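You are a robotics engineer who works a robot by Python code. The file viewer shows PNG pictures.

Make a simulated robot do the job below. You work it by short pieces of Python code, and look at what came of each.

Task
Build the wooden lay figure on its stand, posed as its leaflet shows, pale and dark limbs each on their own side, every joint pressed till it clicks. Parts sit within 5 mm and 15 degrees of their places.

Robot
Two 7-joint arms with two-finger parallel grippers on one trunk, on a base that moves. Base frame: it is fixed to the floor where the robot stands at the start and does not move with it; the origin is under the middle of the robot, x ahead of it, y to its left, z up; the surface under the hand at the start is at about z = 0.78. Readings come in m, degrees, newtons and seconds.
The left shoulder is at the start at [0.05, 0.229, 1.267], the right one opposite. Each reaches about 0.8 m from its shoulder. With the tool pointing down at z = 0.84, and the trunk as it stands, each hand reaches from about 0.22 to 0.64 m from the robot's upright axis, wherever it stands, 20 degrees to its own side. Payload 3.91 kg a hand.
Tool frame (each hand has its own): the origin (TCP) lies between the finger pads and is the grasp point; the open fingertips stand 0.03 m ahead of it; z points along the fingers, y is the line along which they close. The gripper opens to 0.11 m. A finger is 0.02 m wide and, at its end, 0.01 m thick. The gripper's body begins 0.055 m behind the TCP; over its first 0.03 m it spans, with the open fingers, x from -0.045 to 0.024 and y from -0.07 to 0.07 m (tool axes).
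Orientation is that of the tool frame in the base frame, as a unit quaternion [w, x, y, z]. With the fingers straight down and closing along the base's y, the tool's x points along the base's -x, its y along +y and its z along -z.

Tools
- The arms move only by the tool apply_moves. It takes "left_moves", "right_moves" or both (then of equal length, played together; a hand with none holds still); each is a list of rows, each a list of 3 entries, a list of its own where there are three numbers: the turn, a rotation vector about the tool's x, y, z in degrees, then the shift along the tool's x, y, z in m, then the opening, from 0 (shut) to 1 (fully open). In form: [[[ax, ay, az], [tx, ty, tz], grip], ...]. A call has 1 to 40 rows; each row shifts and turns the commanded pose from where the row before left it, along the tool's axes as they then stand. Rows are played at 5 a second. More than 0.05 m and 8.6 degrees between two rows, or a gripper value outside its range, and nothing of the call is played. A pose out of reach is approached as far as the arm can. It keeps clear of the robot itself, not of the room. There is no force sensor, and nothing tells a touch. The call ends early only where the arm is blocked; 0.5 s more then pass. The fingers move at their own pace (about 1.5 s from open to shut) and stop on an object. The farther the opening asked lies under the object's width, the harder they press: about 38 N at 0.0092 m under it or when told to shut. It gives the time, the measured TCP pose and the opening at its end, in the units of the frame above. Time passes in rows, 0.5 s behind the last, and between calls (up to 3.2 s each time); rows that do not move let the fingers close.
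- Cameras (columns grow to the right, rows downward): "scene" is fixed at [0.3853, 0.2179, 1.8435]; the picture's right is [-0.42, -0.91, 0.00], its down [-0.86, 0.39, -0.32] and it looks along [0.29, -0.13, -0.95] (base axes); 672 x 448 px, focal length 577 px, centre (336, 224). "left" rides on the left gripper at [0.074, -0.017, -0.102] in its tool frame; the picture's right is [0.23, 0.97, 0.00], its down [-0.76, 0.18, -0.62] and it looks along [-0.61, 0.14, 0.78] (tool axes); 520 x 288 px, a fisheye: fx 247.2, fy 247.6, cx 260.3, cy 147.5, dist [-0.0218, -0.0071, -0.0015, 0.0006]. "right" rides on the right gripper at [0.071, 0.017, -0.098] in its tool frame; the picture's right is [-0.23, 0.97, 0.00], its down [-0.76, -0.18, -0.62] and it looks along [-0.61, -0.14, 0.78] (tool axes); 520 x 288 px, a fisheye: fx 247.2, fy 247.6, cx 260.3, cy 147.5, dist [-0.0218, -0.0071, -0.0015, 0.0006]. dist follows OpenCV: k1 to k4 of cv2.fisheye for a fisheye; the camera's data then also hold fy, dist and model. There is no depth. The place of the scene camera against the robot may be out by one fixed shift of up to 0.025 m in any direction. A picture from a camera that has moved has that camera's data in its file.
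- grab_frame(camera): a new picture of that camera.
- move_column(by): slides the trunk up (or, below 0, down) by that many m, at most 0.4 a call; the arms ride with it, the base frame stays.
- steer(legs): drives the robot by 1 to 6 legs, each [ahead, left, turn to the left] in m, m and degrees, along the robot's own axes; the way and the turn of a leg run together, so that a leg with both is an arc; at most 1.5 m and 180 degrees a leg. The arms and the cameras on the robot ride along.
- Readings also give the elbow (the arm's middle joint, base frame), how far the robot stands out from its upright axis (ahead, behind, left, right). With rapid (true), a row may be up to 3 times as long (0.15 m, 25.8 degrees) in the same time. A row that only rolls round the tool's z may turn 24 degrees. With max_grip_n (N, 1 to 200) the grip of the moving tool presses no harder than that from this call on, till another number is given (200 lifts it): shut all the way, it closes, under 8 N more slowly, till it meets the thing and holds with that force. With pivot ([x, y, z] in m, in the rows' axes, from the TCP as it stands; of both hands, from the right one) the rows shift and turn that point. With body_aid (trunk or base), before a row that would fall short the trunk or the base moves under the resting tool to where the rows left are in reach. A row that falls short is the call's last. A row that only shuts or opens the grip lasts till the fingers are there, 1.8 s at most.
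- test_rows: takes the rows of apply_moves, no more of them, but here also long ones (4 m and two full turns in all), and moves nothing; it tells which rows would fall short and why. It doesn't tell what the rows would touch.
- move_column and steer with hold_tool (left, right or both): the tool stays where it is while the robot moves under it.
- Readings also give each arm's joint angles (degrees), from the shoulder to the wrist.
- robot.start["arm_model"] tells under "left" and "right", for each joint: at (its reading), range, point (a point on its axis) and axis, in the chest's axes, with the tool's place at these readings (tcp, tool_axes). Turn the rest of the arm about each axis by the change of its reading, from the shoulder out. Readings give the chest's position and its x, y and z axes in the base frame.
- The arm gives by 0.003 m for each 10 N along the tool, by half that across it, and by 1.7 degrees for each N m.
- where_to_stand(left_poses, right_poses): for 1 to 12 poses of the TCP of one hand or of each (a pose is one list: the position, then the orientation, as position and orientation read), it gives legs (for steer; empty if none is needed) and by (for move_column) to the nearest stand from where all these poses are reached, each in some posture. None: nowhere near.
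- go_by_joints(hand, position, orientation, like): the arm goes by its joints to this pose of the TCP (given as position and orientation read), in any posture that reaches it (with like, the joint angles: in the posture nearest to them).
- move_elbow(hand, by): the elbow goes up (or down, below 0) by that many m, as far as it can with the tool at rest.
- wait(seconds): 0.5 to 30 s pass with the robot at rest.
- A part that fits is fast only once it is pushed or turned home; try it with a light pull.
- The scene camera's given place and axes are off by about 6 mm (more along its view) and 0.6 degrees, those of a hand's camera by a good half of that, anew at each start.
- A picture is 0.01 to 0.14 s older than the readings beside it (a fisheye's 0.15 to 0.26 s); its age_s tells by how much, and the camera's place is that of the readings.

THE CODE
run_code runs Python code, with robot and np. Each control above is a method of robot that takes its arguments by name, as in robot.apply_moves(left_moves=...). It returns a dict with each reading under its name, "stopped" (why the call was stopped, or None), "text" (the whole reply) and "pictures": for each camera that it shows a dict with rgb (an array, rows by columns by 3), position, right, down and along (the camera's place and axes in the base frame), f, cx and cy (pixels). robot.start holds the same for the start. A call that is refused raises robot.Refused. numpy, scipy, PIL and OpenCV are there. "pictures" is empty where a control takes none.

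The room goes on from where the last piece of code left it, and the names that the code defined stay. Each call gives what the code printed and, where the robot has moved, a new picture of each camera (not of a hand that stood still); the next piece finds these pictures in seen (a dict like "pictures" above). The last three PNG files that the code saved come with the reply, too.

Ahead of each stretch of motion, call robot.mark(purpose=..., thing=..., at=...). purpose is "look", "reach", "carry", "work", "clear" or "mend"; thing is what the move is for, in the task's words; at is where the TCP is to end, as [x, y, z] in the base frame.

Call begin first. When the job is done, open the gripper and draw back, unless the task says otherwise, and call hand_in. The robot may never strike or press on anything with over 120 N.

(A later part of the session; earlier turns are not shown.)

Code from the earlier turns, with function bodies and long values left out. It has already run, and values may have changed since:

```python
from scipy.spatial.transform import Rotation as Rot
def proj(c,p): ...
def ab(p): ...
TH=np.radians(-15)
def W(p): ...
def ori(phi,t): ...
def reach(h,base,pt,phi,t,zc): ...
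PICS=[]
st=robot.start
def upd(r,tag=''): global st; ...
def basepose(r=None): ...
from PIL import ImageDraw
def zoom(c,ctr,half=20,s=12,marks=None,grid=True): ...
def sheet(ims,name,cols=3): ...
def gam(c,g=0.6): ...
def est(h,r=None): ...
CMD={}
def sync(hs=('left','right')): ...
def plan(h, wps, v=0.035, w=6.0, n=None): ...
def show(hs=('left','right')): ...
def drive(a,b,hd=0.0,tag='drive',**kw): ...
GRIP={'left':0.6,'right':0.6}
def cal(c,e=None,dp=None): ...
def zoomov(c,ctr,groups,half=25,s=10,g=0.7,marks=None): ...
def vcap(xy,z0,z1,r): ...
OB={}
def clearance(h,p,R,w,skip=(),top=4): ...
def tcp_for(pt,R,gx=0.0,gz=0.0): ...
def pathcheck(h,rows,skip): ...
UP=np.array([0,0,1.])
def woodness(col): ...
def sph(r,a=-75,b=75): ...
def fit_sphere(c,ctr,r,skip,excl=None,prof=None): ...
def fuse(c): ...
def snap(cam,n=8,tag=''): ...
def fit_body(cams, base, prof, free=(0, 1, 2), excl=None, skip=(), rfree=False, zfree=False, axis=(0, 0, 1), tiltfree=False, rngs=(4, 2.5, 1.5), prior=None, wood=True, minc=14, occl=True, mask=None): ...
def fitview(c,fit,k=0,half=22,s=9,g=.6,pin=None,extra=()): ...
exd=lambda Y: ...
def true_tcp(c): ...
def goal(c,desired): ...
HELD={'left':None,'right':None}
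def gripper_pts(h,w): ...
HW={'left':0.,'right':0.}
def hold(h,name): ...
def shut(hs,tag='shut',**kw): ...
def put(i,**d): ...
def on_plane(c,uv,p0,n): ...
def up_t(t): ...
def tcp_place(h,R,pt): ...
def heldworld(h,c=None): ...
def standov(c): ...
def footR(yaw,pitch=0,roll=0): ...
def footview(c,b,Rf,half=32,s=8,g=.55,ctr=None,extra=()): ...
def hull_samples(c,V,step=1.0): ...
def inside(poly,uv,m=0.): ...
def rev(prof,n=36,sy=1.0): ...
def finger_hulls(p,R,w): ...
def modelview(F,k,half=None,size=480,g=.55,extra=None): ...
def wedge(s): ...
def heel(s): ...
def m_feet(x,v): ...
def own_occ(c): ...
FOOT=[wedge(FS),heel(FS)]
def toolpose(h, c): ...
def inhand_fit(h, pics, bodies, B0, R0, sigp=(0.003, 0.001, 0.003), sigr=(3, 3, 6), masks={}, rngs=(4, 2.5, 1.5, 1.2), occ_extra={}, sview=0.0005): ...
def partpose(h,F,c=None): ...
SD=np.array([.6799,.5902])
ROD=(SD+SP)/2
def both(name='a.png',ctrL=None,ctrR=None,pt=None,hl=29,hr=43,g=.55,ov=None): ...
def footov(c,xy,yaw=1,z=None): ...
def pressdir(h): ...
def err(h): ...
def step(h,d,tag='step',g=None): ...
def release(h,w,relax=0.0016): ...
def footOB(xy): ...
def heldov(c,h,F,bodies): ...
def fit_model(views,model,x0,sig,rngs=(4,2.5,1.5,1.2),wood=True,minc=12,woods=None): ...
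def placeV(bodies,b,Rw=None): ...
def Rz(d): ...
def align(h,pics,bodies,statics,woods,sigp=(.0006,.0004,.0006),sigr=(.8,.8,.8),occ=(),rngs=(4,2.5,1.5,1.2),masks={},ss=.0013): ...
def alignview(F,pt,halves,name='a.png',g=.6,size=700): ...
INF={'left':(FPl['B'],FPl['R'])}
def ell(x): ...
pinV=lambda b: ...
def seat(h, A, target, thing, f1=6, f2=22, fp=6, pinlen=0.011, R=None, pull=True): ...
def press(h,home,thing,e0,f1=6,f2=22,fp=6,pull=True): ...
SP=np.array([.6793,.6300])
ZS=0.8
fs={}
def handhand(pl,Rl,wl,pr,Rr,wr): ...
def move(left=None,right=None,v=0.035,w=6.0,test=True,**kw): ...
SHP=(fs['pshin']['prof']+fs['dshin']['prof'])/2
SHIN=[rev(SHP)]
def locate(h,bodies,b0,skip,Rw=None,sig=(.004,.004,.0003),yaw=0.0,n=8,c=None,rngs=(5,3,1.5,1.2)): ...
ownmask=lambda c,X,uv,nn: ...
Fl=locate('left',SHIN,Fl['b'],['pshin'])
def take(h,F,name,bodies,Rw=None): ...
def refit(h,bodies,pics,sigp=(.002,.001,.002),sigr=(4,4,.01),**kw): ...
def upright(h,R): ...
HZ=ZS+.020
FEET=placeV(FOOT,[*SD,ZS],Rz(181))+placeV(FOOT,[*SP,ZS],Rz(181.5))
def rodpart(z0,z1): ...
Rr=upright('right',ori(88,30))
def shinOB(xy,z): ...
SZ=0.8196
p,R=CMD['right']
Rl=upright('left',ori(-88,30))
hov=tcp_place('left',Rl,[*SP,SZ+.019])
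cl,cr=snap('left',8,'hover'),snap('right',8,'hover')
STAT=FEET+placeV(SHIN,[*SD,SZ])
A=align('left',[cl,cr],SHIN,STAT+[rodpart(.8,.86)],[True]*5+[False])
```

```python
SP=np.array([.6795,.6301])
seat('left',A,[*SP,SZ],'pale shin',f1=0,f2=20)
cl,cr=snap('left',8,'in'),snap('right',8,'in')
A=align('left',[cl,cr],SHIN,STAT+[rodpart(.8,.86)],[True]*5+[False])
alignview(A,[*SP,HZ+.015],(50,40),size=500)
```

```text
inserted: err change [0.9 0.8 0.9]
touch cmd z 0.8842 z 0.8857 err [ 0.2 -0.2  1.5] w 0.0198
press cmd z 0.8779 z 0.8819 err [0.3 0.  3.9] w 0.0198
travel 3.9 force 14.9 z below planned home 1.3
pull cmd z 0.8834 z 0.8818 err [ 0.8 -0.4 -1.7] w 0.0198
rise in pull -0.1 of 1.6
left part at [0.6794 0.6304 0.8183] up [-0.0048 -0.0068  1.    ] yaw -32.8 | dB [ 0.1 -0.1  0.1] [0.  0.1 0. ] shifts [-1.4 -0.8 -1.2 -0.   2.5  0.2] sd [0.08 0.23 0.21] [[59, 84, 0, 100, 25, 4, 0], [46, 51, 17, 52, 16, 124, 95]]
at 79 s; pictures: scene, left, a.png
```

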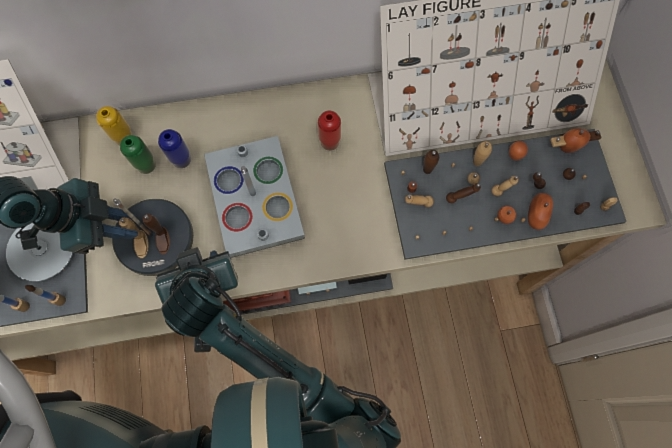

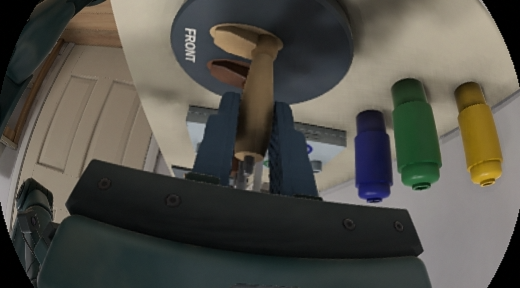

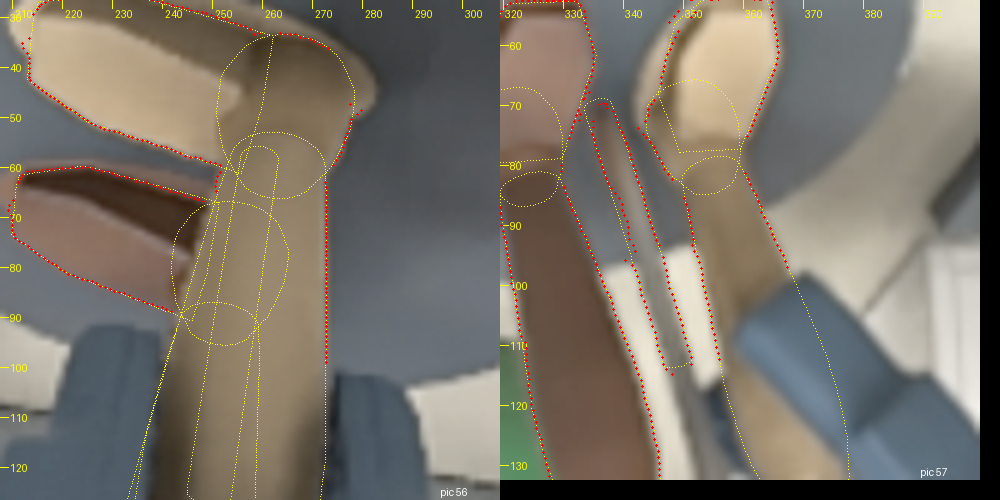

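```python
KN=np.array([(r,z+.010) for r,z in sph(.0113,-62,62)]); print(KN[[0,-1]])
KNEE=[rev(KN)]
KB={'pknee':np.array([.6928,-.0131,.788]),'dknee':np.array([.6713,-.1982,.7875])}
OB['pegs']+=[vcap((.7285,.018),.79,.7995,.003),vcap((.7285,.118),.79,.7995,.003)]
for n in ('pthigh','dthigh'): q=ab(fs[n]['base']); OB[n]=[vcap(q,.79,.81,.0105),vcap(q,.81,.83,.0122),vcap(q,.835,.847,.0134),vcap(q,.85,.851,.0125),vcap(q,.86,.8665,.003)]
def search(h,name,pt,w,gx,gz,phis,ts,top=6):
    out=[]
    for t in ts:
        for phi in phis:
            R=ori(phi,t); g=tcp_for(pt,R,gx,gz); cs=[c for d in (0,.015,.03) for c in clearance(h,g+UP*d,R,w,[name],3) if c[2]!='table']
            out.append((min(cs),phi,t))
    out.sort(reverse=True)
    for o in out[:top]: print(name,w,o)
HELD['left']=None; hw=HW['left']; HW['left']=0
search('left','pknee',KB['pknee']+[0,0,.01],.028,.002,.0245,range(-150,46,15),(22,30,38))
search('left','pknee',KB['pknee']+[0,0,.0225],.012,.002,.029,range(-150,46,15),(22,30,38))
search('right','dknee',KB['dknee']+[0,0,.01],.032,.002,.0245,range(-45,76,15),(30,))
```

```text
[[0.0053 0.    ]
 [0.0053 0.02  ]]
pknee 0.028 ((6.4, 'finger', 'dupper'), -15, 22)
pknee 0.028 ((3.6, 'finger', 'dupper'), -30, 22)
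pknee 0.028 ((1.5, 'finger', 'dupper'), -15, 30)
pknee 0.028 ((-0.0, 'finger', 'dupper'), 0, 22)
pknee 0.028 ((-0.1, 'finger', 'dupper'), -30, 30)
pknee 0.028 ((-0.4, 'finger', 'dupper'), -30, 38)
pknee 0.012 ((7.2, 'finger', 'dupper'), -105, 38)
pknee 0.012 ((6.5, 'finger', 'dupper'), -105, 30)
pknee 0.012 ((6.3, 'finger', 'dupper'), -15, 22)
pknee 0.012 ((6.2, 'finger', 'pthigh'), -120, 38)
pknee 0.012 ((5.9, 'finger', 'pthigh'), -105, 22)
pknee 0.012 ((5.6, 'finger', 'pthigh'), -120, 30)
dknee 0.032 ((10.8, 'finger', 'chest'), 45, 30)
dknee 0.032 ((10.7, 'finger', 'chest'), 60, 30)
dknee 0.032 ((8.7, 'finger', 'pegs'), 30, 30)
dknee 0.032 ((8.3, 'finger', 'chest'), 75, 30)
dknee 0.032 ((3.3, 'finger', 'pegs'), 15, 30)
dknee 0.032 ((2.0, 'finger', 'pegs'), -15, 30)
at 79 s; pictures: none, as the robot has not moved
```

```python
search('left','pknee',KB['pknee']+[0,0,.01],.028,.002,.0245,range(-30,-9,5),(18,21,24),8)
for base in [(0.21,0.16,0),(0.21,0.13,0),(0.21,0.10,0),(0.23,0.14,0),(0.21,0.16,-5)]:
    for z in (0.82,0.89):
        q,e,m,el=reach('left',base,(0.684,-0.010,z),-20,22,1.267); print(base,z,np.round(q),round(e,4),np.round(el,2))
top=W([*ROD,.975]); cand=[c for c in PICS if c['cam']!='scene' and 10<proj(cal(c),top)[0]<510 and 10<proj(cal(c),top)[1]<220]
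print([(c['id'],np.round(proj(cal(c),top)).tolist()) for c in cand])
sheet([zoom(gam(c,.8),proj(cal(c),top),16,10,[proj(cal(c),W([*ROD,z])) for z in (.96,.97,.98,.99)]) for c in [PICS[5],PICS[20],PICS[23]]+cand[-5:]],'a.png',4)
```

```text
pknee 0.028 ((10.5, 'finger', 'dupper'), -20, 18)
pknee 0.028 ((9.0, 'finger', 'dupper'), -20, 21)
pknee 0.028 ((8.9, 'finger', 'dupper'), -15, 18)
pknee 0.028 ((8.2, 'finger', 'dupper'), -25, 18)
pknee 0.028 ((7.4, 'finger', 'dupper'), -20, 24)
pknee 0.028 ((7.0, 'finger', 'dupper'), -15, 21)
pknee 0.028 ((6.8, 'finger', 'dupper'), -10, 18)
pknee 0.028 ((6.6, 'finger', 'dupper'), -25, 21)
(0.21, 0.16, 0) 0.82 [ 50. -19. -85.  42.  33. -60.  52.] 0.0 [0.48 0.27 1.09]
(0.21, 0.16, 0) 0.89 [ 59. -14. -87.  57.  40. -70.  57.] 0.0 [0.51 0.29 1.11]
(0.21, 0.13, 0) 0.82 [ 50. -12. -84.  52.  32. -63.  53.] 0.0 [0.49 0.27 1.08]
(0.21, 0.13, 0) 0.89 [ 59.  -8. -87.  65.  40. -71.  58.] 0.0 [0.52 0.3  1.11]
(0.21, 0.1, 0) 0.82 [ 49.  -6. -84.  60.  31. -65.  53.] 0.0 [0.49 0.28 1.07]
(0.21, 0.1, 0) 0.89 [ 59.  -2. -87.  72.  40. -72.  59.] 0.0 [0.52 0.3  1.11]
(0.23, 0.14, 0) 0.82 [ 48. -12. -85.  55.  30. -65.  56.] 0.0 [0.5  0.28 1.07]
(0.23, 0.14, 0) 0.89 [ 58.  -9. -88.  68.  38. -73.  61.] 0.0 [0.54 0.3  1.11]
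(0.21, 0.16, -5) 0.82 [ 51. -12. -84.  50.  32. -63.  57.] 0.0 [0.5  0.28 1.08]
(0.21, 0.16, -5) 0.89 [ 59.  -8. -87.  64.  40. -72.  62.] 0.0 [0.54 0.3  1.11]
[(5, [491.0, 193.0]), (20, [503.0, 157.0]), (21, [233.0, 191.0]), (22, [385.0, 191.0]), (38, [323.0, 180.0]), (39, [377.0, 198.0]), (41, [489.0, 170.0]), (43, [508.0, 193.0]), (47, [424.0, 189.0]), (48, [187.0, 203.0]), (49, [328.0, 197.0]), (50, [188.0, 202.0]), (52, [188.0, 202.0]), (55, [374.0, 215.0]), (57, [375.0, 214.0])]
at 79 s; pictures: a.png
```

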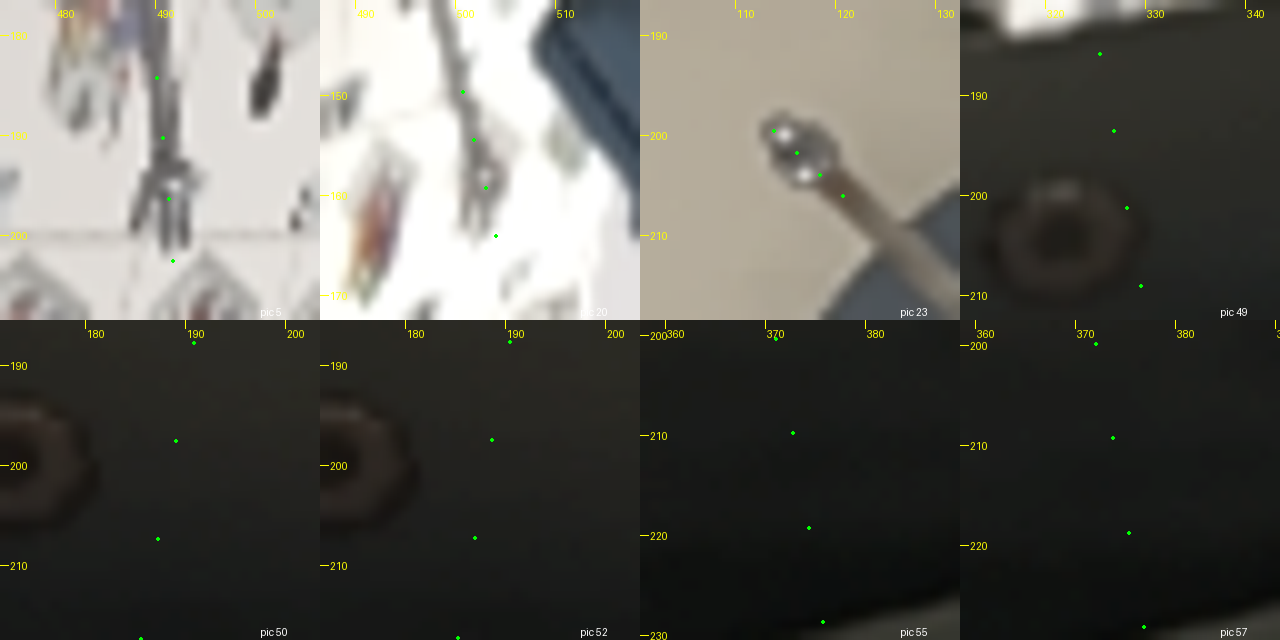

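```python
OB['rod']=[vcap(ROD,.79,.9865,.0031),vcap(ROD,.976,.977,.0058)]
robot.mark(purpose='clear',thing='pale shin',at=W([0.57,0.63,0.96]).tolist())
HW['left']=hw
release('left',0.032,relax=0.0012)
SZ=0.819; OB['pshin']=shinOB(SP,SZ); OB['dshin']=shinOB(SD,SZ)
p,R=CMD['left']
move(left=[(p-R[:,2]*.04,None,0.3),(W([.63,.69,.945]),ori(-60,28),.28),(W([0.575,0.66,0.96]),ori(-25,25),0.27)],v=0.03,tag='clear L')
cl,cr=snap('left',6,'after shins'),snap('right',6,'after shins')
def gomat(b,thing,at):
    assert b-st['stands out'][3]>-0.345,st['stands out']
    robot.mark(purpose='reach',thing=thing,at=W(at).tolist()); drive(0.21,b)
gomat(0.145,'pale knee',[0.575,0.205,0.96])
Rl=ori(-20,24); gl=tcp_for(KB['pknee']+[0,0,.01],Rl,.002,.0245)
robot.mark(purpose='reach',thing='pale knee',at=gl.tolist())
move(left=[(gl+UP*.10+W([-.03,.04,0]),Rl,.27),(gl+UP*.065,Rl,.26),(gl+UP*.035,Rl,.255)],v=0.03,tag='pre pknee')
Fl=locate('left',KNEE,KB['pknee'],['pknee'])
modelview(Fl,0,half=45,size=540).save('a.png')
```

```text
released 0.0318 [ 0.   1.5 -0.5]
hand-hand 50.5
left rows 15 min clearance (6.0, 'finger', 'pshin', 0)
left at [0.574  0.6589 0.9607] err mm [-1.  -1.1  0.7] deg [-0.2 -0.2  0.3] w 0.0307 elbow [0.522 0.983 1.221] q [80.8, 33.3, -111.1, 127.3, 41.4, -69.1, 82.0]
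base [0.2113 0.1396 1.2689] 0.09663135643387856 [0.2381, 0.0812, -14.8] [0.394, 0.295, 0.45, 0.377]
hand-hand 0.1
Traceback (most recent call last):
  File "code62", line 16, in <module>
    move(left=[(gl+UP*.10+W([-.03,.04,0]),Rl,.27),(gl+UP*.065,Rl,.26),(gl+UP*.035,Rl,.255)],v=0.03,tag='pre pknee')
    ~~~~^^^^^^^^^^^^^^^^^^^^^^^^^^^^^^^^^^^^^^^^^^^^^^^^^^^^^^^^^^^^^^^^^^^^^^^^^^^^^^^^^^^^^^^^^^^^^^^^^^^^^^^^^^^
  File "code52", line 16, in move
    if m<12 and not kw.get('dry'): raise RuntimeError('hands too close')
                                   ^^^^^^^^^^^^^^^^^^^^^^^^^^^^^^^^^^^^^
RuntimeError: hands too close
at 88 s; pictures: scene, right, left
```

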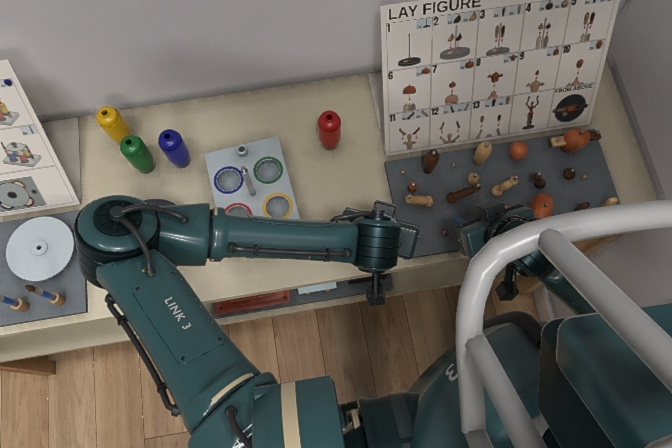

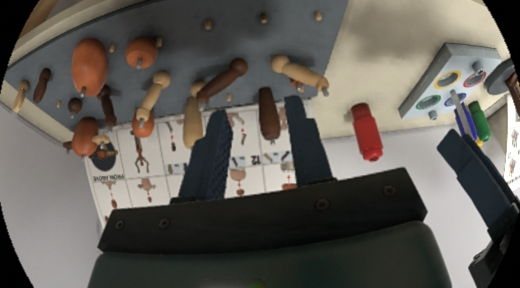

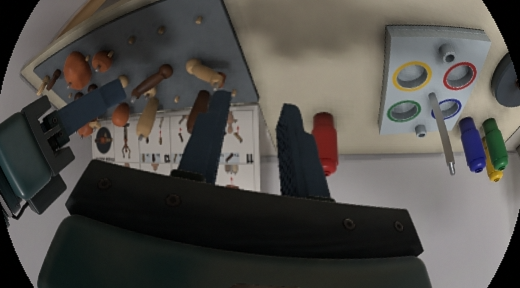

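```python
for base in [(0.22,0.22,-12),(0.22,0.225,-18),(0.225,0.23,-22)]:
    for z in (0.82,0.89):
        q,e,m,el=reach('left',base,(0.684,-0.010,z),-20,24,1.267); print(base,z,'L',np.round(q),round(e,4),np.round(el,2))
    for pt,phi in (((0.662,-0.207,0.82),45),((0.60,-0.15,0.93),30),((0.55,-0.05,0.95),20)):
        q,e,m,el=reach('right',base,pt,phi,30,1.267); print(base,'R',np.round(q),round(e,4),np.round(el,2))
```

```text
(0.22, 0.22, -12) 0.82 L [ 51. -15. -84.  45.  30. -62.  63.] 0.0 [0.52 0.29 1.08]
(0.22, 0.22, -12) 0.89 L [ 59. -10. -87.  59.  37. -72.  68.] 0.0 [0.56 0.31 1.11]
(0.22, 0.22, -12) R [ 31.  43. -41.  65.  80. -57. -60.] 0.0 [ 0.31 -0.24  1.07]
(0.22, 0.22, -12) R [ 31.  67. -52. 109.  68. -50.  -7.] 0.0 [ 0.24 -0.3   1.16]
(0.22, 0.22, -12) R [ 34.  64. -63. 130.  41. -60.  35.] 0.0 [ 0.26 -0.3   1.15]
(0.22, 0.225, -18) 0.82 L [ 51.  -7. -83.  53.  29. -66.  68.] 0.0 [0.55 0.3  1.08]
(0.22, 0.225, -18) 0.89 L [ 60.  -3. -86.  66.  37. -74.  72.] 0.0 [0.58 0.31 1.11]
(0.22, 0.225, -18) R [ 39.  35. -46.  57.  80. -59. -63.] 0.0 [ 0.31 -0.22  1.07]
(0.22, 0.225, -18) R [ 40.  58. -58. 103.  69. -54. -11.] 0.0 [ 0.23 -0.29  1.14]
(0.22, 0.225, -18) R [ 41.  57. -67. 126.  44. -62.  30.] 0.0 [ 0.24 -0.29  1.13]
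(0.225, 0.23, -22) 0.82 L [ 50.  -2. -82.  58.  28. -68.  71.] 0.0 [0.57 0.3  1.07]
(0.225, 0.23, -22) 0.89 L [ 60.   2. -87.  70.  37. -76.  76.] 0.0 [0.6  0.31 1.11]
(0.225, 0.23, -22) R [ 43.  30. -49.  51.  80. -60. -67.] 0.0 [ 0.32 -0.21  1.07]
(0.225, 0.23, -22) R [ 44.  54. -61. 100.  70. -55. -14.] 0.0 [ 0.23 -0.28  1.13]
(0.225, 0.23, -22) R [ 44.  53. -69. 123.  46. -62.  26.] 0.0 [ 0.23 -0.28  1.13]
at 88 s; pictures: none, as the robot has not moved
```

```python
def _move(left=None,right=None,v=0.035,w=6.0,tag='',test=True,quiet=False,skip=(),minc=2.0,dry=False,**kw):
    D={h:x for h,x in (('left',left),('right',right)) if x}
    N=max(len(plan(h,x,v,w)[0]) for h,x in D.items())
    PL={h:plan(h,x,v,w,N) for h,x in D.items()}
    N2=max(len(x[0]) for x in PL.values())
    if N2!=N: PL={h:plan(h,x,v,w,N2) for h,x in D.items()}
    args={h+'_moves':x[0] for h,x in PL.items()}
    if right and ab(np.array(st['chest position']))[1]<0.23: raise RuntimeError('base too near the wall for the right arm')
    if test:
        for h,x in PL.items():
            wc=pathcheck(h,x[0],skip); print(h,'rows',len(x[0]),'min clearance',wc)
            if wc[0]<minc and not dry: raise RuntimeError('too close')
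        t=robot.test_rows(**args)
        if 'would fall short' in t['text']:
            print('TEST',t['text'])
            if not dry: raise RuntimeError('unreachable')
    if dry: return
    r=upd(robot.apply_moves(**args,**kw),tag)
    for h,x in PL.items(): CMD[h]=x[1]; GRIP[h]=x[2]
    if r.get('stopped'): print(r['text']); sync(); raise RuntimeError('stopped')
    if not quiet: show(list(D))
    return r
robot.mark(purpose='reach',thing='knees',at=W([0.58,0.2,0.96]).tolist())
drive(0.215,0.245,-16)
Rr=ori(48,30); gr=tcp_for(KB['dknee']+[0,0,.01],Rr,.002,.0245)
robot.mark(purpose='reach',thing='knees',at=gl.tolist())
move(left=[(W([.60,.13,.955]),Rl,.27),(gl+UP*.10+W([-.02,.02,0]),Rl,.27),(gl+UP*.065,Rl,.26),(gl+UP*.035,Rl,.255)],right=[(W([.60,-.14,.93]),ori(25,30),.3),(gr+UP*.075,Rr,.29),(gr+UP*.035,Rr,.28)],v=0.03,tag='pre knees',minc=4)
print(st['stands out'])
Fl=locate('left',KNEE,KB['pknee'],['pknee']); Fr=locate('right',KNEE,KB['dknee'],['dknee'])
sheet([modelview(F,0,half=45,size=540) for F in (Fl,Fr)],'a.png',2)
```

```text
base [0.2152 0.2452 1.2698] -16.11312261372967 [0.2733, 0.1842, -31.3] [0.394, 0.295, 0.45, 0.377]
hand-hand 58.5
left rows 15 min clearance (15.1, 'finger', 'pknee', 14)
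right rows 15 min clearance (11.2, 'finger', 'chest', 14)
left at [ 0.6855 -0.0098  0.857 ] err mm [0.4 0.5 0.8] deg [-0.   0.1 -0. ] w 0.0288 elbow [0.56  0.293 1.138] q [65.2, -13.0, -102.4, 48.4, 50.9, -60.4, 73.3]
right at [ 0.6629 -0.2075  0.8532] err mm [-1.4 -1.5 -1.5] deg [0.3 0.3 0.2] w 0.0315 elbow [ 0.315 -0.186  1.062] q [35.4, 32.5, -26.0, 57.0, 68.8, -72.3, -69.1]
[0.604, 0.295, 0.295, 0.458]
left found [ 0.693  -0.0145  0.788 ] d [ 0.2 -1.4  0. ] yaw -0.0 sd [0.33 0.14 0.3 ] [[38]]
right found [ 0.671  -0.1985  0.788 ] d [-0.3 -0.3  0.5] yaw -0.0 sd [0.27 0.27 0.29] [[77]]
at 94 s; pictures: scene, right, left, a.png
```

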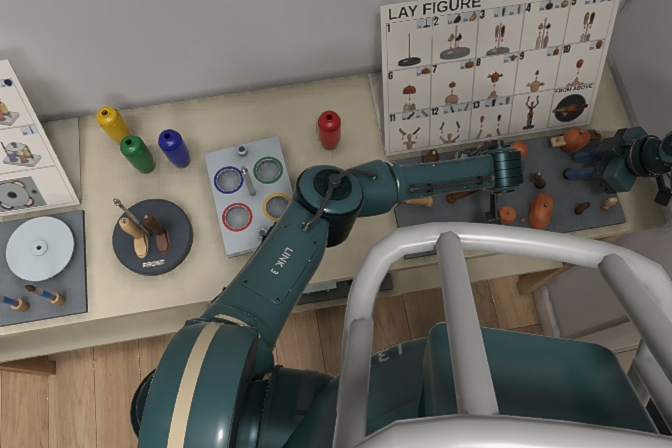

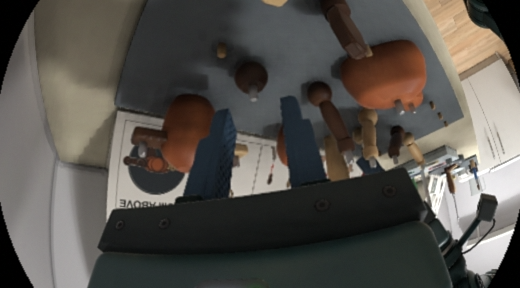

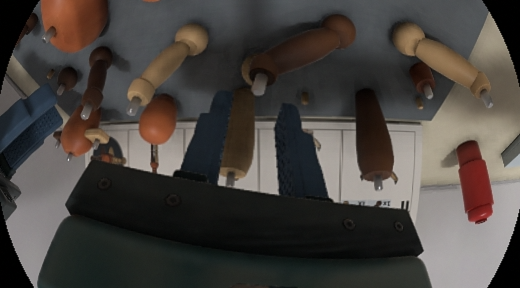

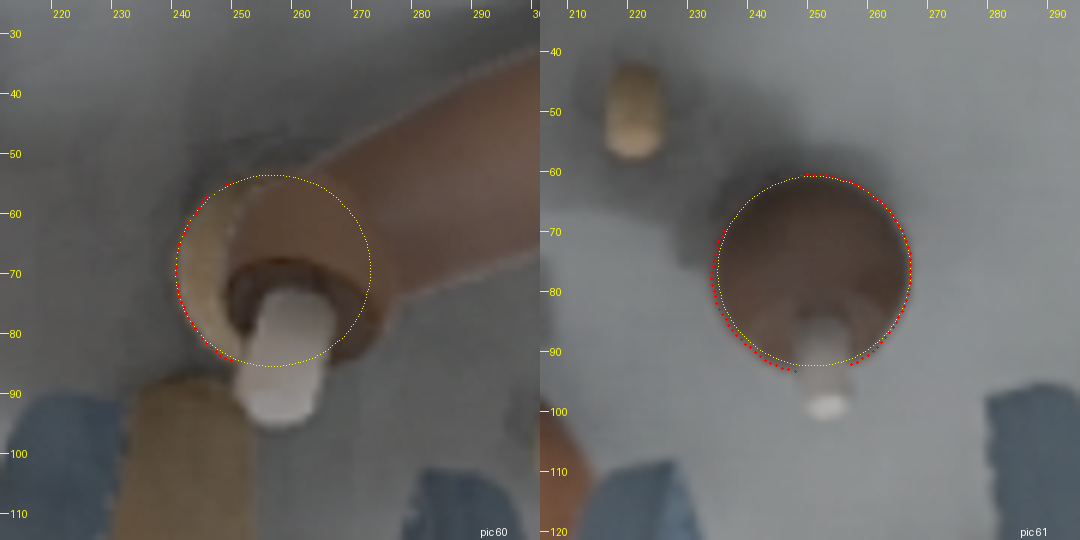

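```python
Fl['b'][1]+=0.0004
gl=goal(Fl['c'],tcp_for(Fl['b']+[0,0,.0108],Rl,.002,.0245)); gr=goal(Fr['c'],tcp_for(Fr['b']+[0,0,.0108],Rr,.002,.0245))
robot.mark(purpose='reach',thing='knees',at=gl.tolist())
move(left=[(gl+UP*.022,Rl,.255),(gl,Rl,.255)],right=[(gr+UP*.022,Rr,.28),(gr,Rr,.27)],v=0.01,skip=['pknee','dknee'],tag='at knees',minc=0)
KN=np.array([(r,z+.0102) for r,z in sph(.0116,-60,60)]); KNEE=[rev(KN)]
Fl=locate('left',KNEE,Fl['b'],['pknee'],sig=(.002,.002,.0006)); Fr=locate('right',KNEE,Fr['b'],['dknee'],sig=(.002,.002,.0006))
for F in (Fl,Fr):
    c=F['c']; print('grasp point in tool',c['R'].T@(W(F['b']+[0,0,.0102])-c['tcp']))
sheet([modelview(F,0,half=45,size=540) for F in (Fl,Fr)],'a.png',2)
```

```text
hand-hand 109.2
left rows 5 min clearance (2.2, 'finger', 'table', 4)
right rows 5 min clearance (4.1, 'finger', 'table', 4)
left at [ 0.6846 -0.0117  0.8225] err mm [-0.1  0.2  1.3] deg [0.  0.1 0. ] w 0.0288 elbow [0.538 0.279 1.122] q [60.5, -16.9, -103.0, 38.4, 49.6, -55.5, 70.3]
right at [ 0.6648 -0.2057  0.8226] err mm [-0.4 -0.5 -0. ] deg [-0.2 -0.1  0.3] w 0.0307 elbow [ 0.327 -0.175  1.057] q [35.9, 29.7, -26.4, 50.2, 68.2, -68.5, -73.9]
left found [ 0.6933 -0.0142  0.7881] d [ 0.3 -0.1  0.1] yaw 0.0 sd [0.78 0.27 0.55] [[22]]
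right found [ 0.6716 -0.1982  0.7889] d [0.6 0.4 0.9] yaw -0.0 sd [0.53 0.44 0.32] [[62]]
grasp point in tool [0.0011 0.0005 0.0255]
grasp point in tool [0.0033 0.0001 0.0258]
at 96 s; pictures: scene, right, left, a.png
```

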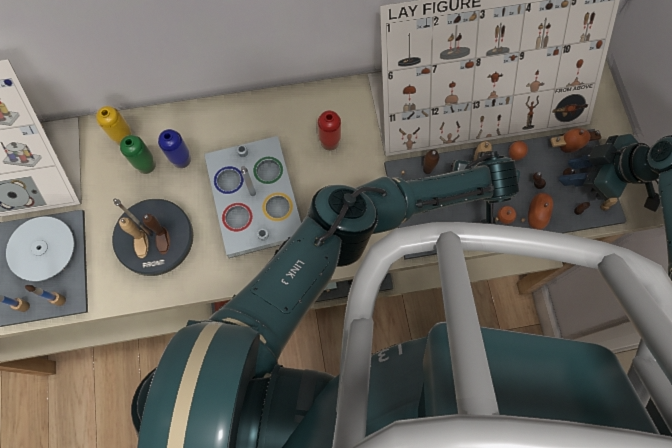

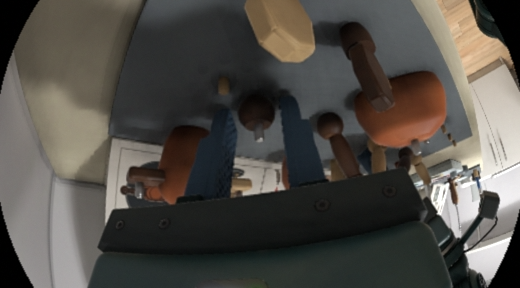

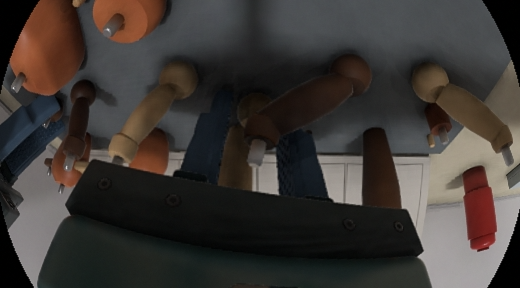

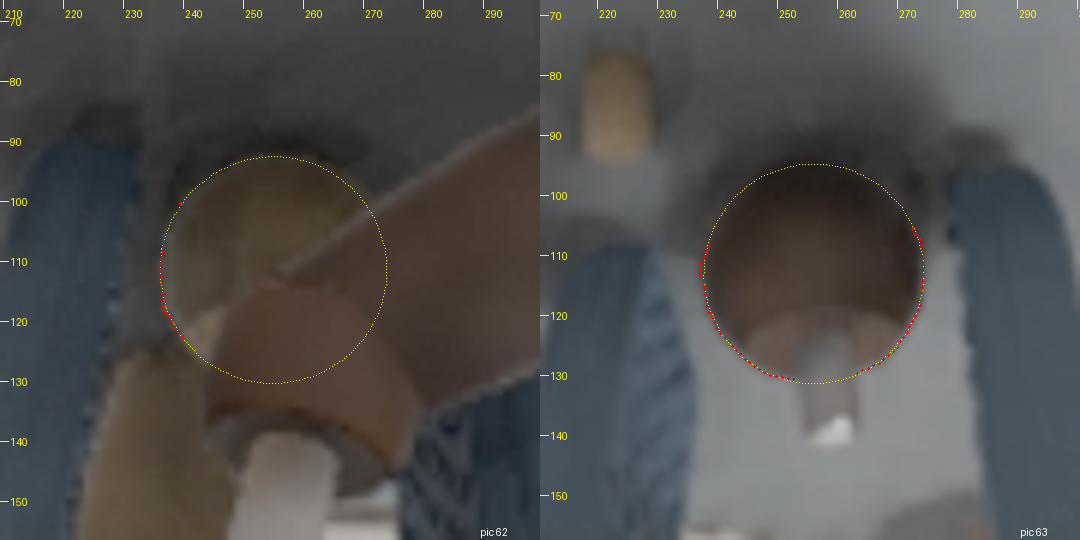

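```python
move(left=[(CMD['left'][0]+Rl[:,2]*.0012,None,None)],right=[(CMD['right'][0]+Rr[:,2]*.0014,None,None)],test=False,quiet=True)
shut(['left','right'])
take('left',Fl,'pknee',KNEE); take('right',Fr,'dknee',KNEE)
for h in INF: INF[h]=(INF[h][0]-[0,0,.0013],INF[h][1])
cl,cr=snap('left',8,'knee held'),snap('right',8,'knee held')
sheet([zoom(gam(c,.5),(255,115),40,7) for c in (cl,cr)],'a.png',2)
```

```text
left at [ 0.6843 -0.0114  0.8203] err mm [-0.8  0.8  0.2] deg [ 0.   0.1 -0. ] w 0.0223 elbow [0.534 0.279 1.122] q [60.3, -17.1, -103.0, 38.0, 49.5, -55.3, 70.1]
right at [ 0.6659 -0.2062  0.8215] err mm [ 0.2 -1.5  0.1] deg [-0.2  0.3  0.2] w 0.0224 elbow [ 0.328 -0.175  1.058] q [36.5, 29.3, -26.6, 49.1, 68.1, -68.7, -74.1]
at 97 s; pictures: scene, right, left, a.png
```

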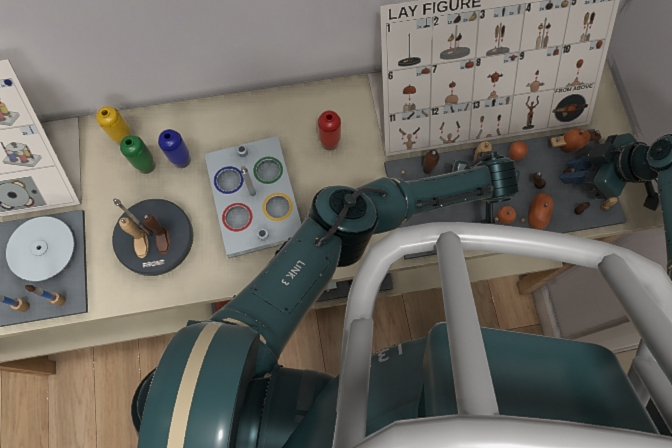

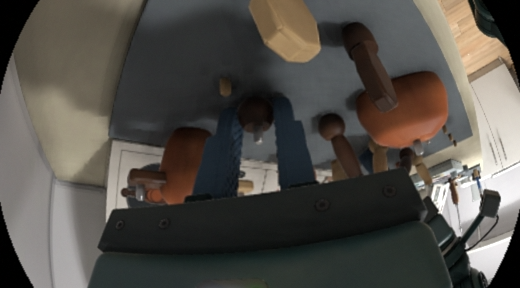

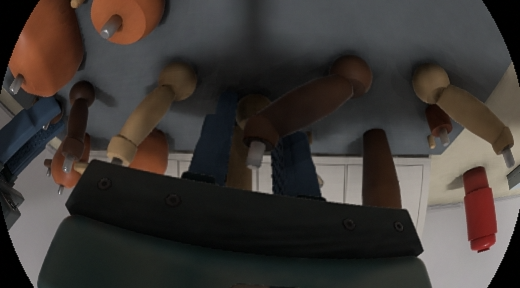

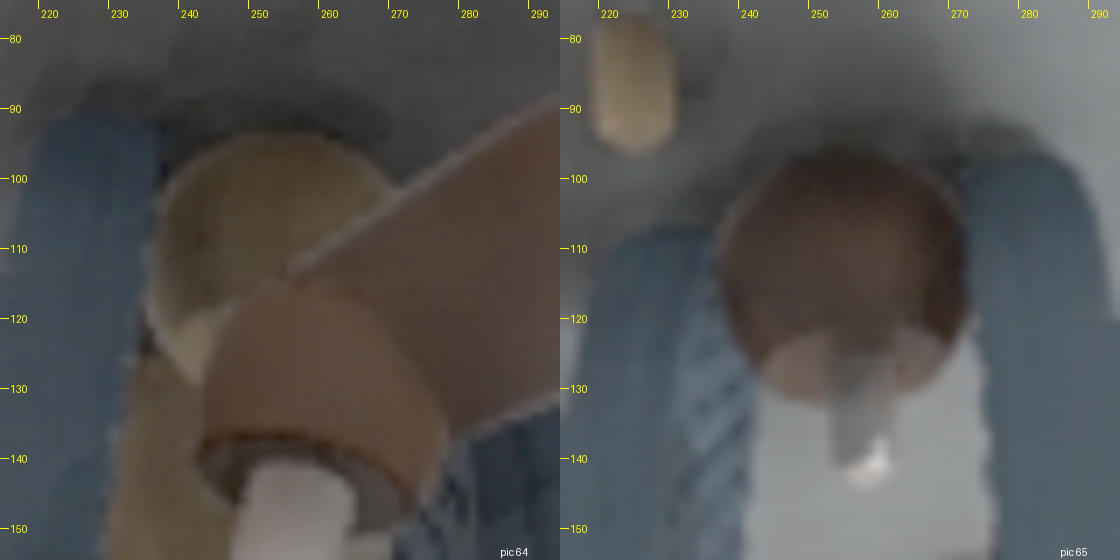

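```python
def rel(a,b,z,phi,t,g=0.):
    c,th=basepose(); hd=np.degrees(th-TH); p=ab(c); v=Rz(hd)@[a,b,0]
    return (W([p[0]+v[0],p[1]+v[1],z]),ori(phi+hd,t),g)
pl_,pr_=CMD['left'][0],CMD['right'][0]
carL=rel(.355,.08,.975,-10,24); carR=rel(.37,-.13,.98,40,30)
robot.mark(purpose='carry',thing='knees',at=carR[0].tolist())
move(left=[(pl_+UP*.04,None,0),(pl_+UP*.09,None,0),(W([.64,.09,.96]),None,0),carL],right=[(pr_+UP*.04,None,0),(pr_+UP*.10+W([-.005,.01,0]),None,0),(W([.60,-.11,.96]),ori(35,30),0),carR],minc=-1,tag='carry knees')
robot.mark(purpose='carry',thing='knees to the stand',at=W([0.58,0.47,0.98]).tolist())
drive(0.21,0.60)
cl,cr=snap('left',8,'stand2'),snap('right',8,'stand2')
KPIN=rev([(.003,.02),(.003,.0285),(.002,.0297)],16)
def kview(c,h,half,s):
    p,R=toolpose(h,c); B,Rp=INF[h]; cc=cal(c)
    return zoomov(cc,proj(cc,p+R@(B+Rp[:,2]*.013)),[[[hull_samples(cc,(V@Rp.T+B)@R.T+p,.5)[4]]] for V in (KNEE[0],KPIN)],half,s,.6)
sheet([kview(cl,'left',32,6),kview(cr,'left',19,10),kview(cr,'right',32,6),kview(cl,'right',19,10)],'a.png',4)
```

```text
hand-hand 102.3
left rows 13 min clearance (7.5, 'finger', 'dupper', 0)
right rows 13 min clearance (8.8, 'part', 'table', 0)
left at [0.5783 0.224  0.9737] err mm [ 1.   1.  -1.3] deg [-0.1  0.3 -0.2] w 0.0223 elbow [0.623 0.527 1.216] q [79.9, 33.7, -107.4, 130.4, 44.1, -79.3, 94.8]
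right at [0.5339 0.0156 0.9785] err mm [ 0.5 -1.5 -1.5] deg [-0.   0.1  0.2] w 0.0224 elbow [ 0.219 -0.174  1.018] q [11.6, 35.1, -30.5, 133.0, 35.8, -88.3, 10.3]
base [0.2078 0.5988 1.2685] 0.2856000676995196 [0.3588, 0.5257, -14.8] [0.402, 0.295, 0.45, 0.47]
at 104 s; pictures: scene, right, left, a.png
```

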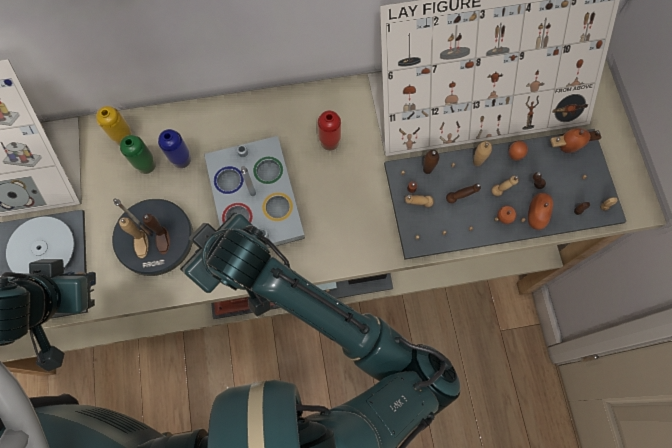

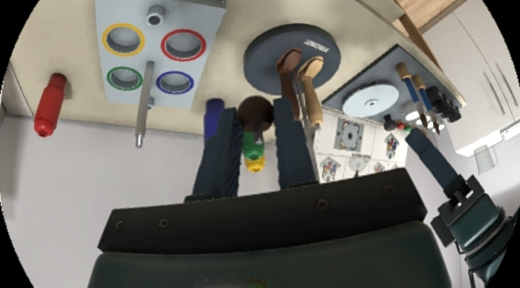

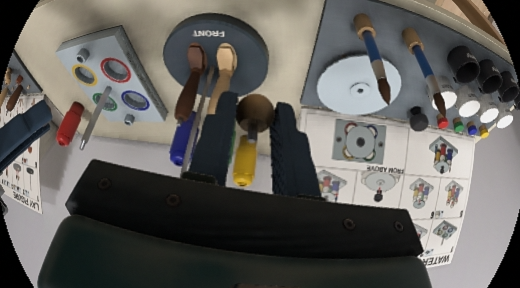

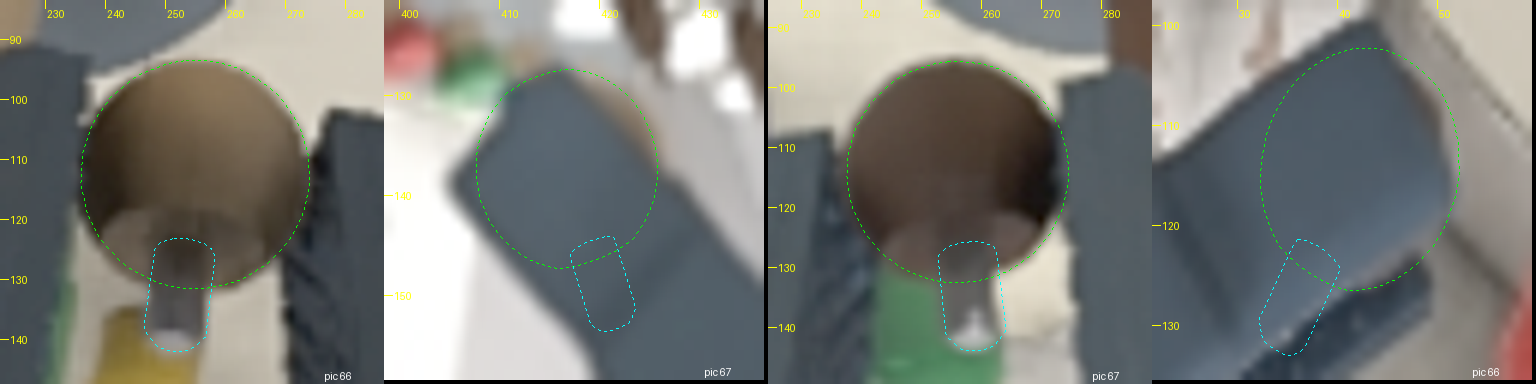

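```python
KN=np.array([(0.0058,0.0003),(0.0085,0.0023),(0.0105,0.0052),(0.0115,0.0085),(0.0116,0.0115),(0.0108,0.0148),(0.0096,0.0173),(0.0082,0.0195)]); KNEE=[rev(KN)]
FL=refit('left',KNEE,[cl],sigp=(.001,.0005,.001),sigr=(.3,.3,.01),rngs=(2,1.5)); FR=refit('right',KNEE,[cr],sigp=(.001,.0005,.001),sigr=(.3,.3,.01),rngs=(2,1.5))
KZ=SZ+SHP[-1,1]; print(KZ)
STAT=FEET+placeV(SHIN,[*SD,SZ])+placeV(SHIN,[*SP,SZ])
Rr=ori(88,30); hov=tcp_place('right',Rr,[*SD,KZ+.019])
robot.mark(purpose='carry',thing='dark knee',at=hov.tolist())
move(right=[(hov+W([-.015,-.035,.02]),ori(80,30),0),(hov,Rr,0)],v=0.025,tag='hover dknee')
cl,cr=snap('left',8,'hover'),snap('right',8,'hover')
A=align('right',[cr,cl],KNEE,STAT+[rodpart(.8,.95)],[True]*6+[False],sigr=(.2,.2,.01))
def fingerov(F,h,k):
    c=F['views'][k]['c']; p,R=toolpose(h,cr if h=='right' else cl); x=F['x']; d=W(x[6:9]-x[6+3*k:9+3*k])
    return [hull_samples(c,V+d,.5)[4] for V in finger_hulls(p,R,st[h+'_grip_width'])]
def alignview(F,pt,halves,name='a.png',g=.6,size=600,h=None):
    ims=[]
    for k,v in enumerate(F['views']):
        c=v['c']; ctr=proj(c,W(pt)); half=halves[k]; s=size//(2*half); im=zoom(gam(c,g),ctr,half,s); d=ImageDraw.Draw(im); tr=lambda uv:(uv-np.round(ctr)+half+.5)*s
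        for V in F['model'](F['x'],v):
            for q in tr(hull_samples(c,V,.5)[4]): d.point(tuple(q),fill='yellow')
        if h and k>0:
            for uv in fingerov(F,h,k):
                for q in tr(uv): d.point(tuple(q),fill='cyan')
        for x,y in tr(F['edges'][k]): d.ellipse([x-1,y-1,x+1,y+1],fill='red')
        ims.append(im)
    sheet(ims,name,len(ims))
alignview(A,[*SD,KZ+.005],(50,35),h='right',size=700)
```

```text
left B [0.0054 0.0002 0.0331] +- [0.24 0.1  0.41] rot [ 0. -0. -0.] +- [0.3 0.3 0. ] n [74] view shifts [0. 0. 0.]
   up [0.0024 0.0024 1.    ]
right B [ 0.0087 -0.0003  0.0338] +- [0.26 0.11 0.45] rot [ 0. -0. -0.] +- [0.3 0.3 0. ] n [65] view shifts [0. 0. 0.]
   up [ 0.0041 -0.0042  1.    ]
0.8890879907283534
hand-hand 84.2
right rows 10 min clearance (5.3, 'part', 'rod', 9)
right at [0.6768 0.5818 0.9428] err mm [-2.5  0.9  1.1] deg [-0.2 -0.3 -0.1] w 0.0224 elbow [0.456 0.288 1.04 ] q [38.4, 17.8, -45.2, 90.0, 59.1, -83.1, -41.6]
right part at [0.6775 0.5917 0.9108] up [-0.0004  0.0004  1.    ] yaw 39.7 | dB [ 0.  -0.  -0.1] [ 0.  0. -0.] shifts [-0.6  0.4  1.2  1.2  1.2 -0.1] sd [0.06 0.21 0.23] [[37, 30, 8, 73, 0, 76, 66, 54], [3, 51, 13, 49, 14, 102, 47, 202]]
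at 107 s; pictures: scene, right, a.png
```

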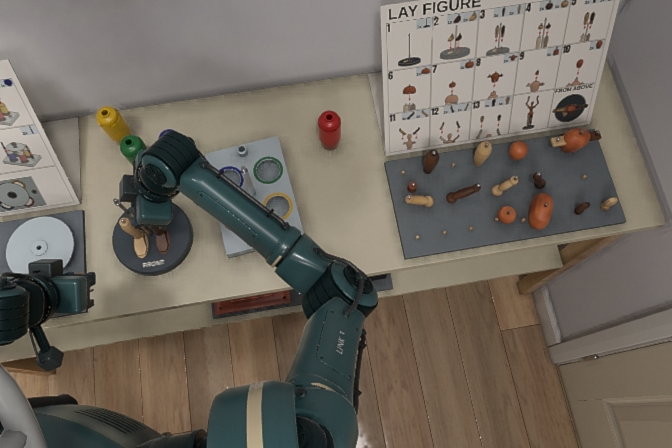

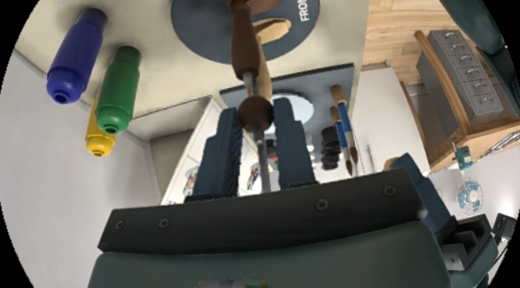

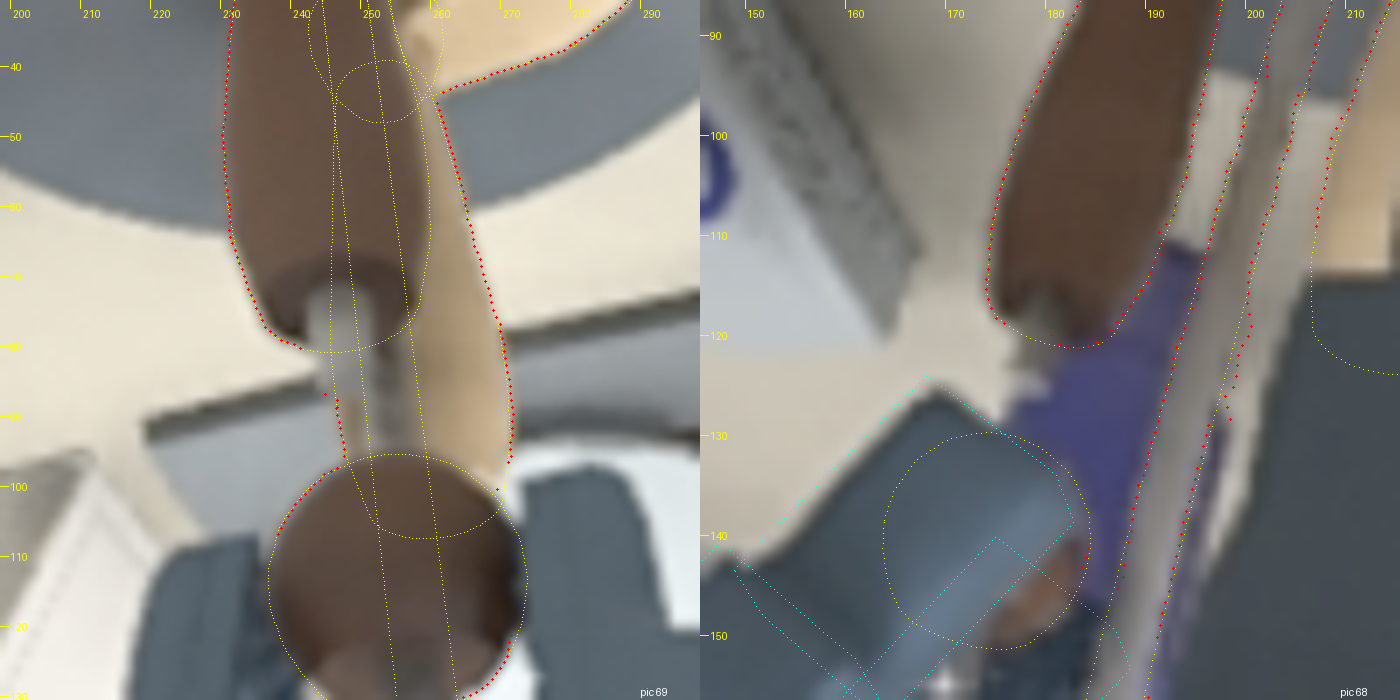

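```python
A['b'][1]-=0.0003
seat('right',A,[*SD,KZ],'dark knee',f1=0,f2=22)
cl,cr=snap('left',8,'in'),snap('right',8,'in')
A=align('right',[cr,cl],KNEE,STAT+[rodpart(.8,.95)],[True]*6+[False],sigr=(.2,.2,.01))
alignview(A,[*SD,KZ+.005],(50,35),h='right',size=560)
```

```text
inserted: err change [ 1.8 -0.1 -1.6]
touch cmd z 0.921 z 0.9218 err [-1.9  0.3  0.7] w 0.0224
press cmd z 0.9142 z 0.9202 err [-0.9  0.1  6. ] w 0.0224
travel 1.5 force 18.6 z below planned home 0.9
pull cmd z 0.9207 z 0.9203 err [-1.   0.8 -0.4] w 0.0223
rise in pull 0.0 of 1.6
right part at [0.6804 0.5913 0.8876] up [0.0021 0.0017 1.    ] yaw 39.5 | dB [ 0.6  0.5 -1.1] [ 0. -0.  0.] shifts [-0.5  3.2  0.1 -0.3  1.   0.2] sd [0.05 0.22 0.24] [[16, 58, 22, 78, 0, 78, 40, 77], [9, 51, 12, 50, 14, 76, 46, 201]]
at 110 s; pictures: scene, right, a.png
```

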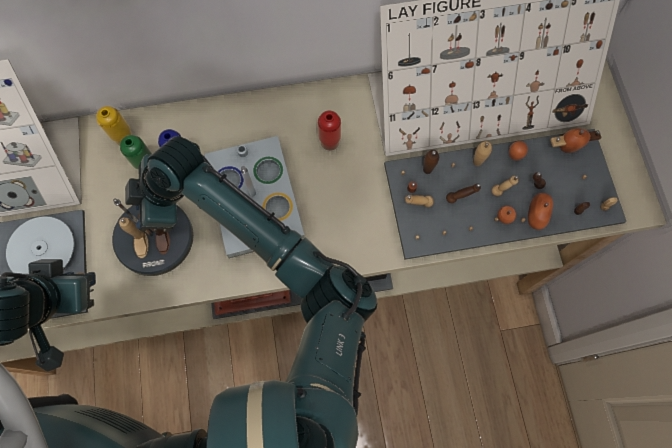

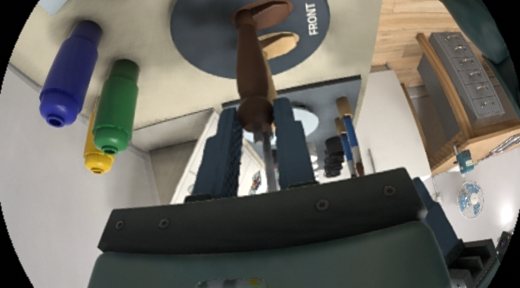

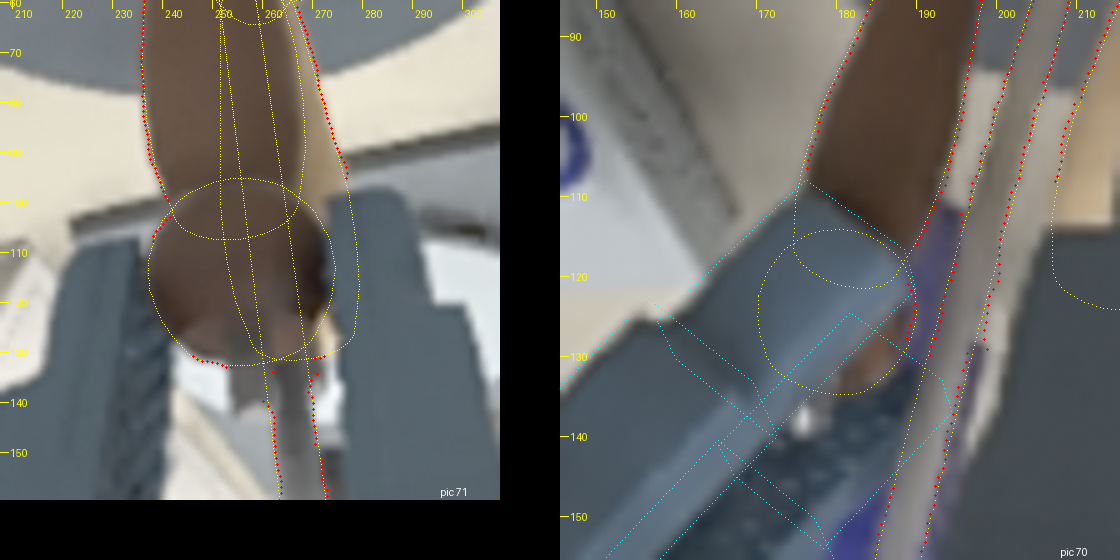

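```python
z0=est('right')[0][2]; step('right',-pressdir('right')[0]*.0016,'pull more'); rise=est('right')[0][2]-z0; print(rise)
assert rise<0.0008
def kneeOB(xy,z): return [vcap(xy,z+.01,z+.01,.0117),vcap(xy,z+.02,z+.027,.003)]
KZ=0.8885
robot.mark(purpose='clear',thing='dark knee',at=W([0.57,0.50,0.98]).tolist())
release('right',0.034,relax=0.0026)
OB['dknee']=kneeOB(SD,KZ)
p,R=CMD['right']
Rl=ori(-88,24); hov=tcp_place('left',Rl,[*SP,KZ+.019])
robot.mark(purpose='carry',thing='pale knee',at=hov.tolist())
move(right=[(p-R[:,2]*.035,None,0.33),(W([.625,.51,.98]),ori(55,30),.33),(W([0.57,0.50,0.975]),ori(10,32),0.33)],left=[(W([.61,.69,.98]),ori(-50,24),0),(hov+W([-.01,.03,.02]),ori(-82,24),0),(hov,Rl,0)],v=0.025,tag='hover pknee')
cl,cr=snap('left',8,'hover'),snap('right',8,'hover')
STAT=FEET+placeV(SHIN,[*SD,SZ])+placeV(SHIN,[*SP,SZ])+placeV(KNEE,[*SD,KZ])
A=align('left',[cl,cr],KNEE,STAT+[rodpart(.8,.95)],[True]*7+[False],sigr=(.2,.2,.01))
alignview(A,[*SP,KZ+.005],(50,35),h='left',size=700)
```

```text
pull more cmd z 0.9223 z 0.9204 err [-0.9  1.1 -2. ] w 0.0223
8.770877325225968e-05
released 0.0343 [-0.4  1.8  0.6]
hand-hand 95.8
left rows 18 min clearance (5.2, 'part', 'rod', 17)
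right rows 18 min clearance (4.4, 'finger', 'dknee', 0)
left at [0.6791 0.6384 0.9404] err mm [ 0.1 -0.1  0.5] deg [-0.1 -0.1 -0. ] w 0.0223 elbow [0.538 0.957 1.229] q [84.1, 27.5, -109.8, 89.8, 97.6, -46.1, -31.3]
right at [0.5694 0.5011 0.9761] err mm [-0.6  1.1  1.1] deg [-0.1 -0.1  0.1] w 0.0362 elbow [0.326 0.269 0.976] q [10.5, 21.1, -41.7, 134.7, 4.2, -101.5, 38.5]
left part at [0.6789 0.6309 0.9066] up [-0.0036  0.0037  1.    ] yaw -68.0 | dB [ 0.3 -0.  -0.2] [-0. -0. -0.] shifts [-0.6  0.5 -0.9  0.4  2.4  0.2] sd [0.05 0.2  0.24] [[22, 69, 0, 48, 23, 26, 78, 11, 57], [5, 49, 15, 48, 13, 92, 106, 42, 211]]
at 116 s; pictures: scene, right, left, a.png
```

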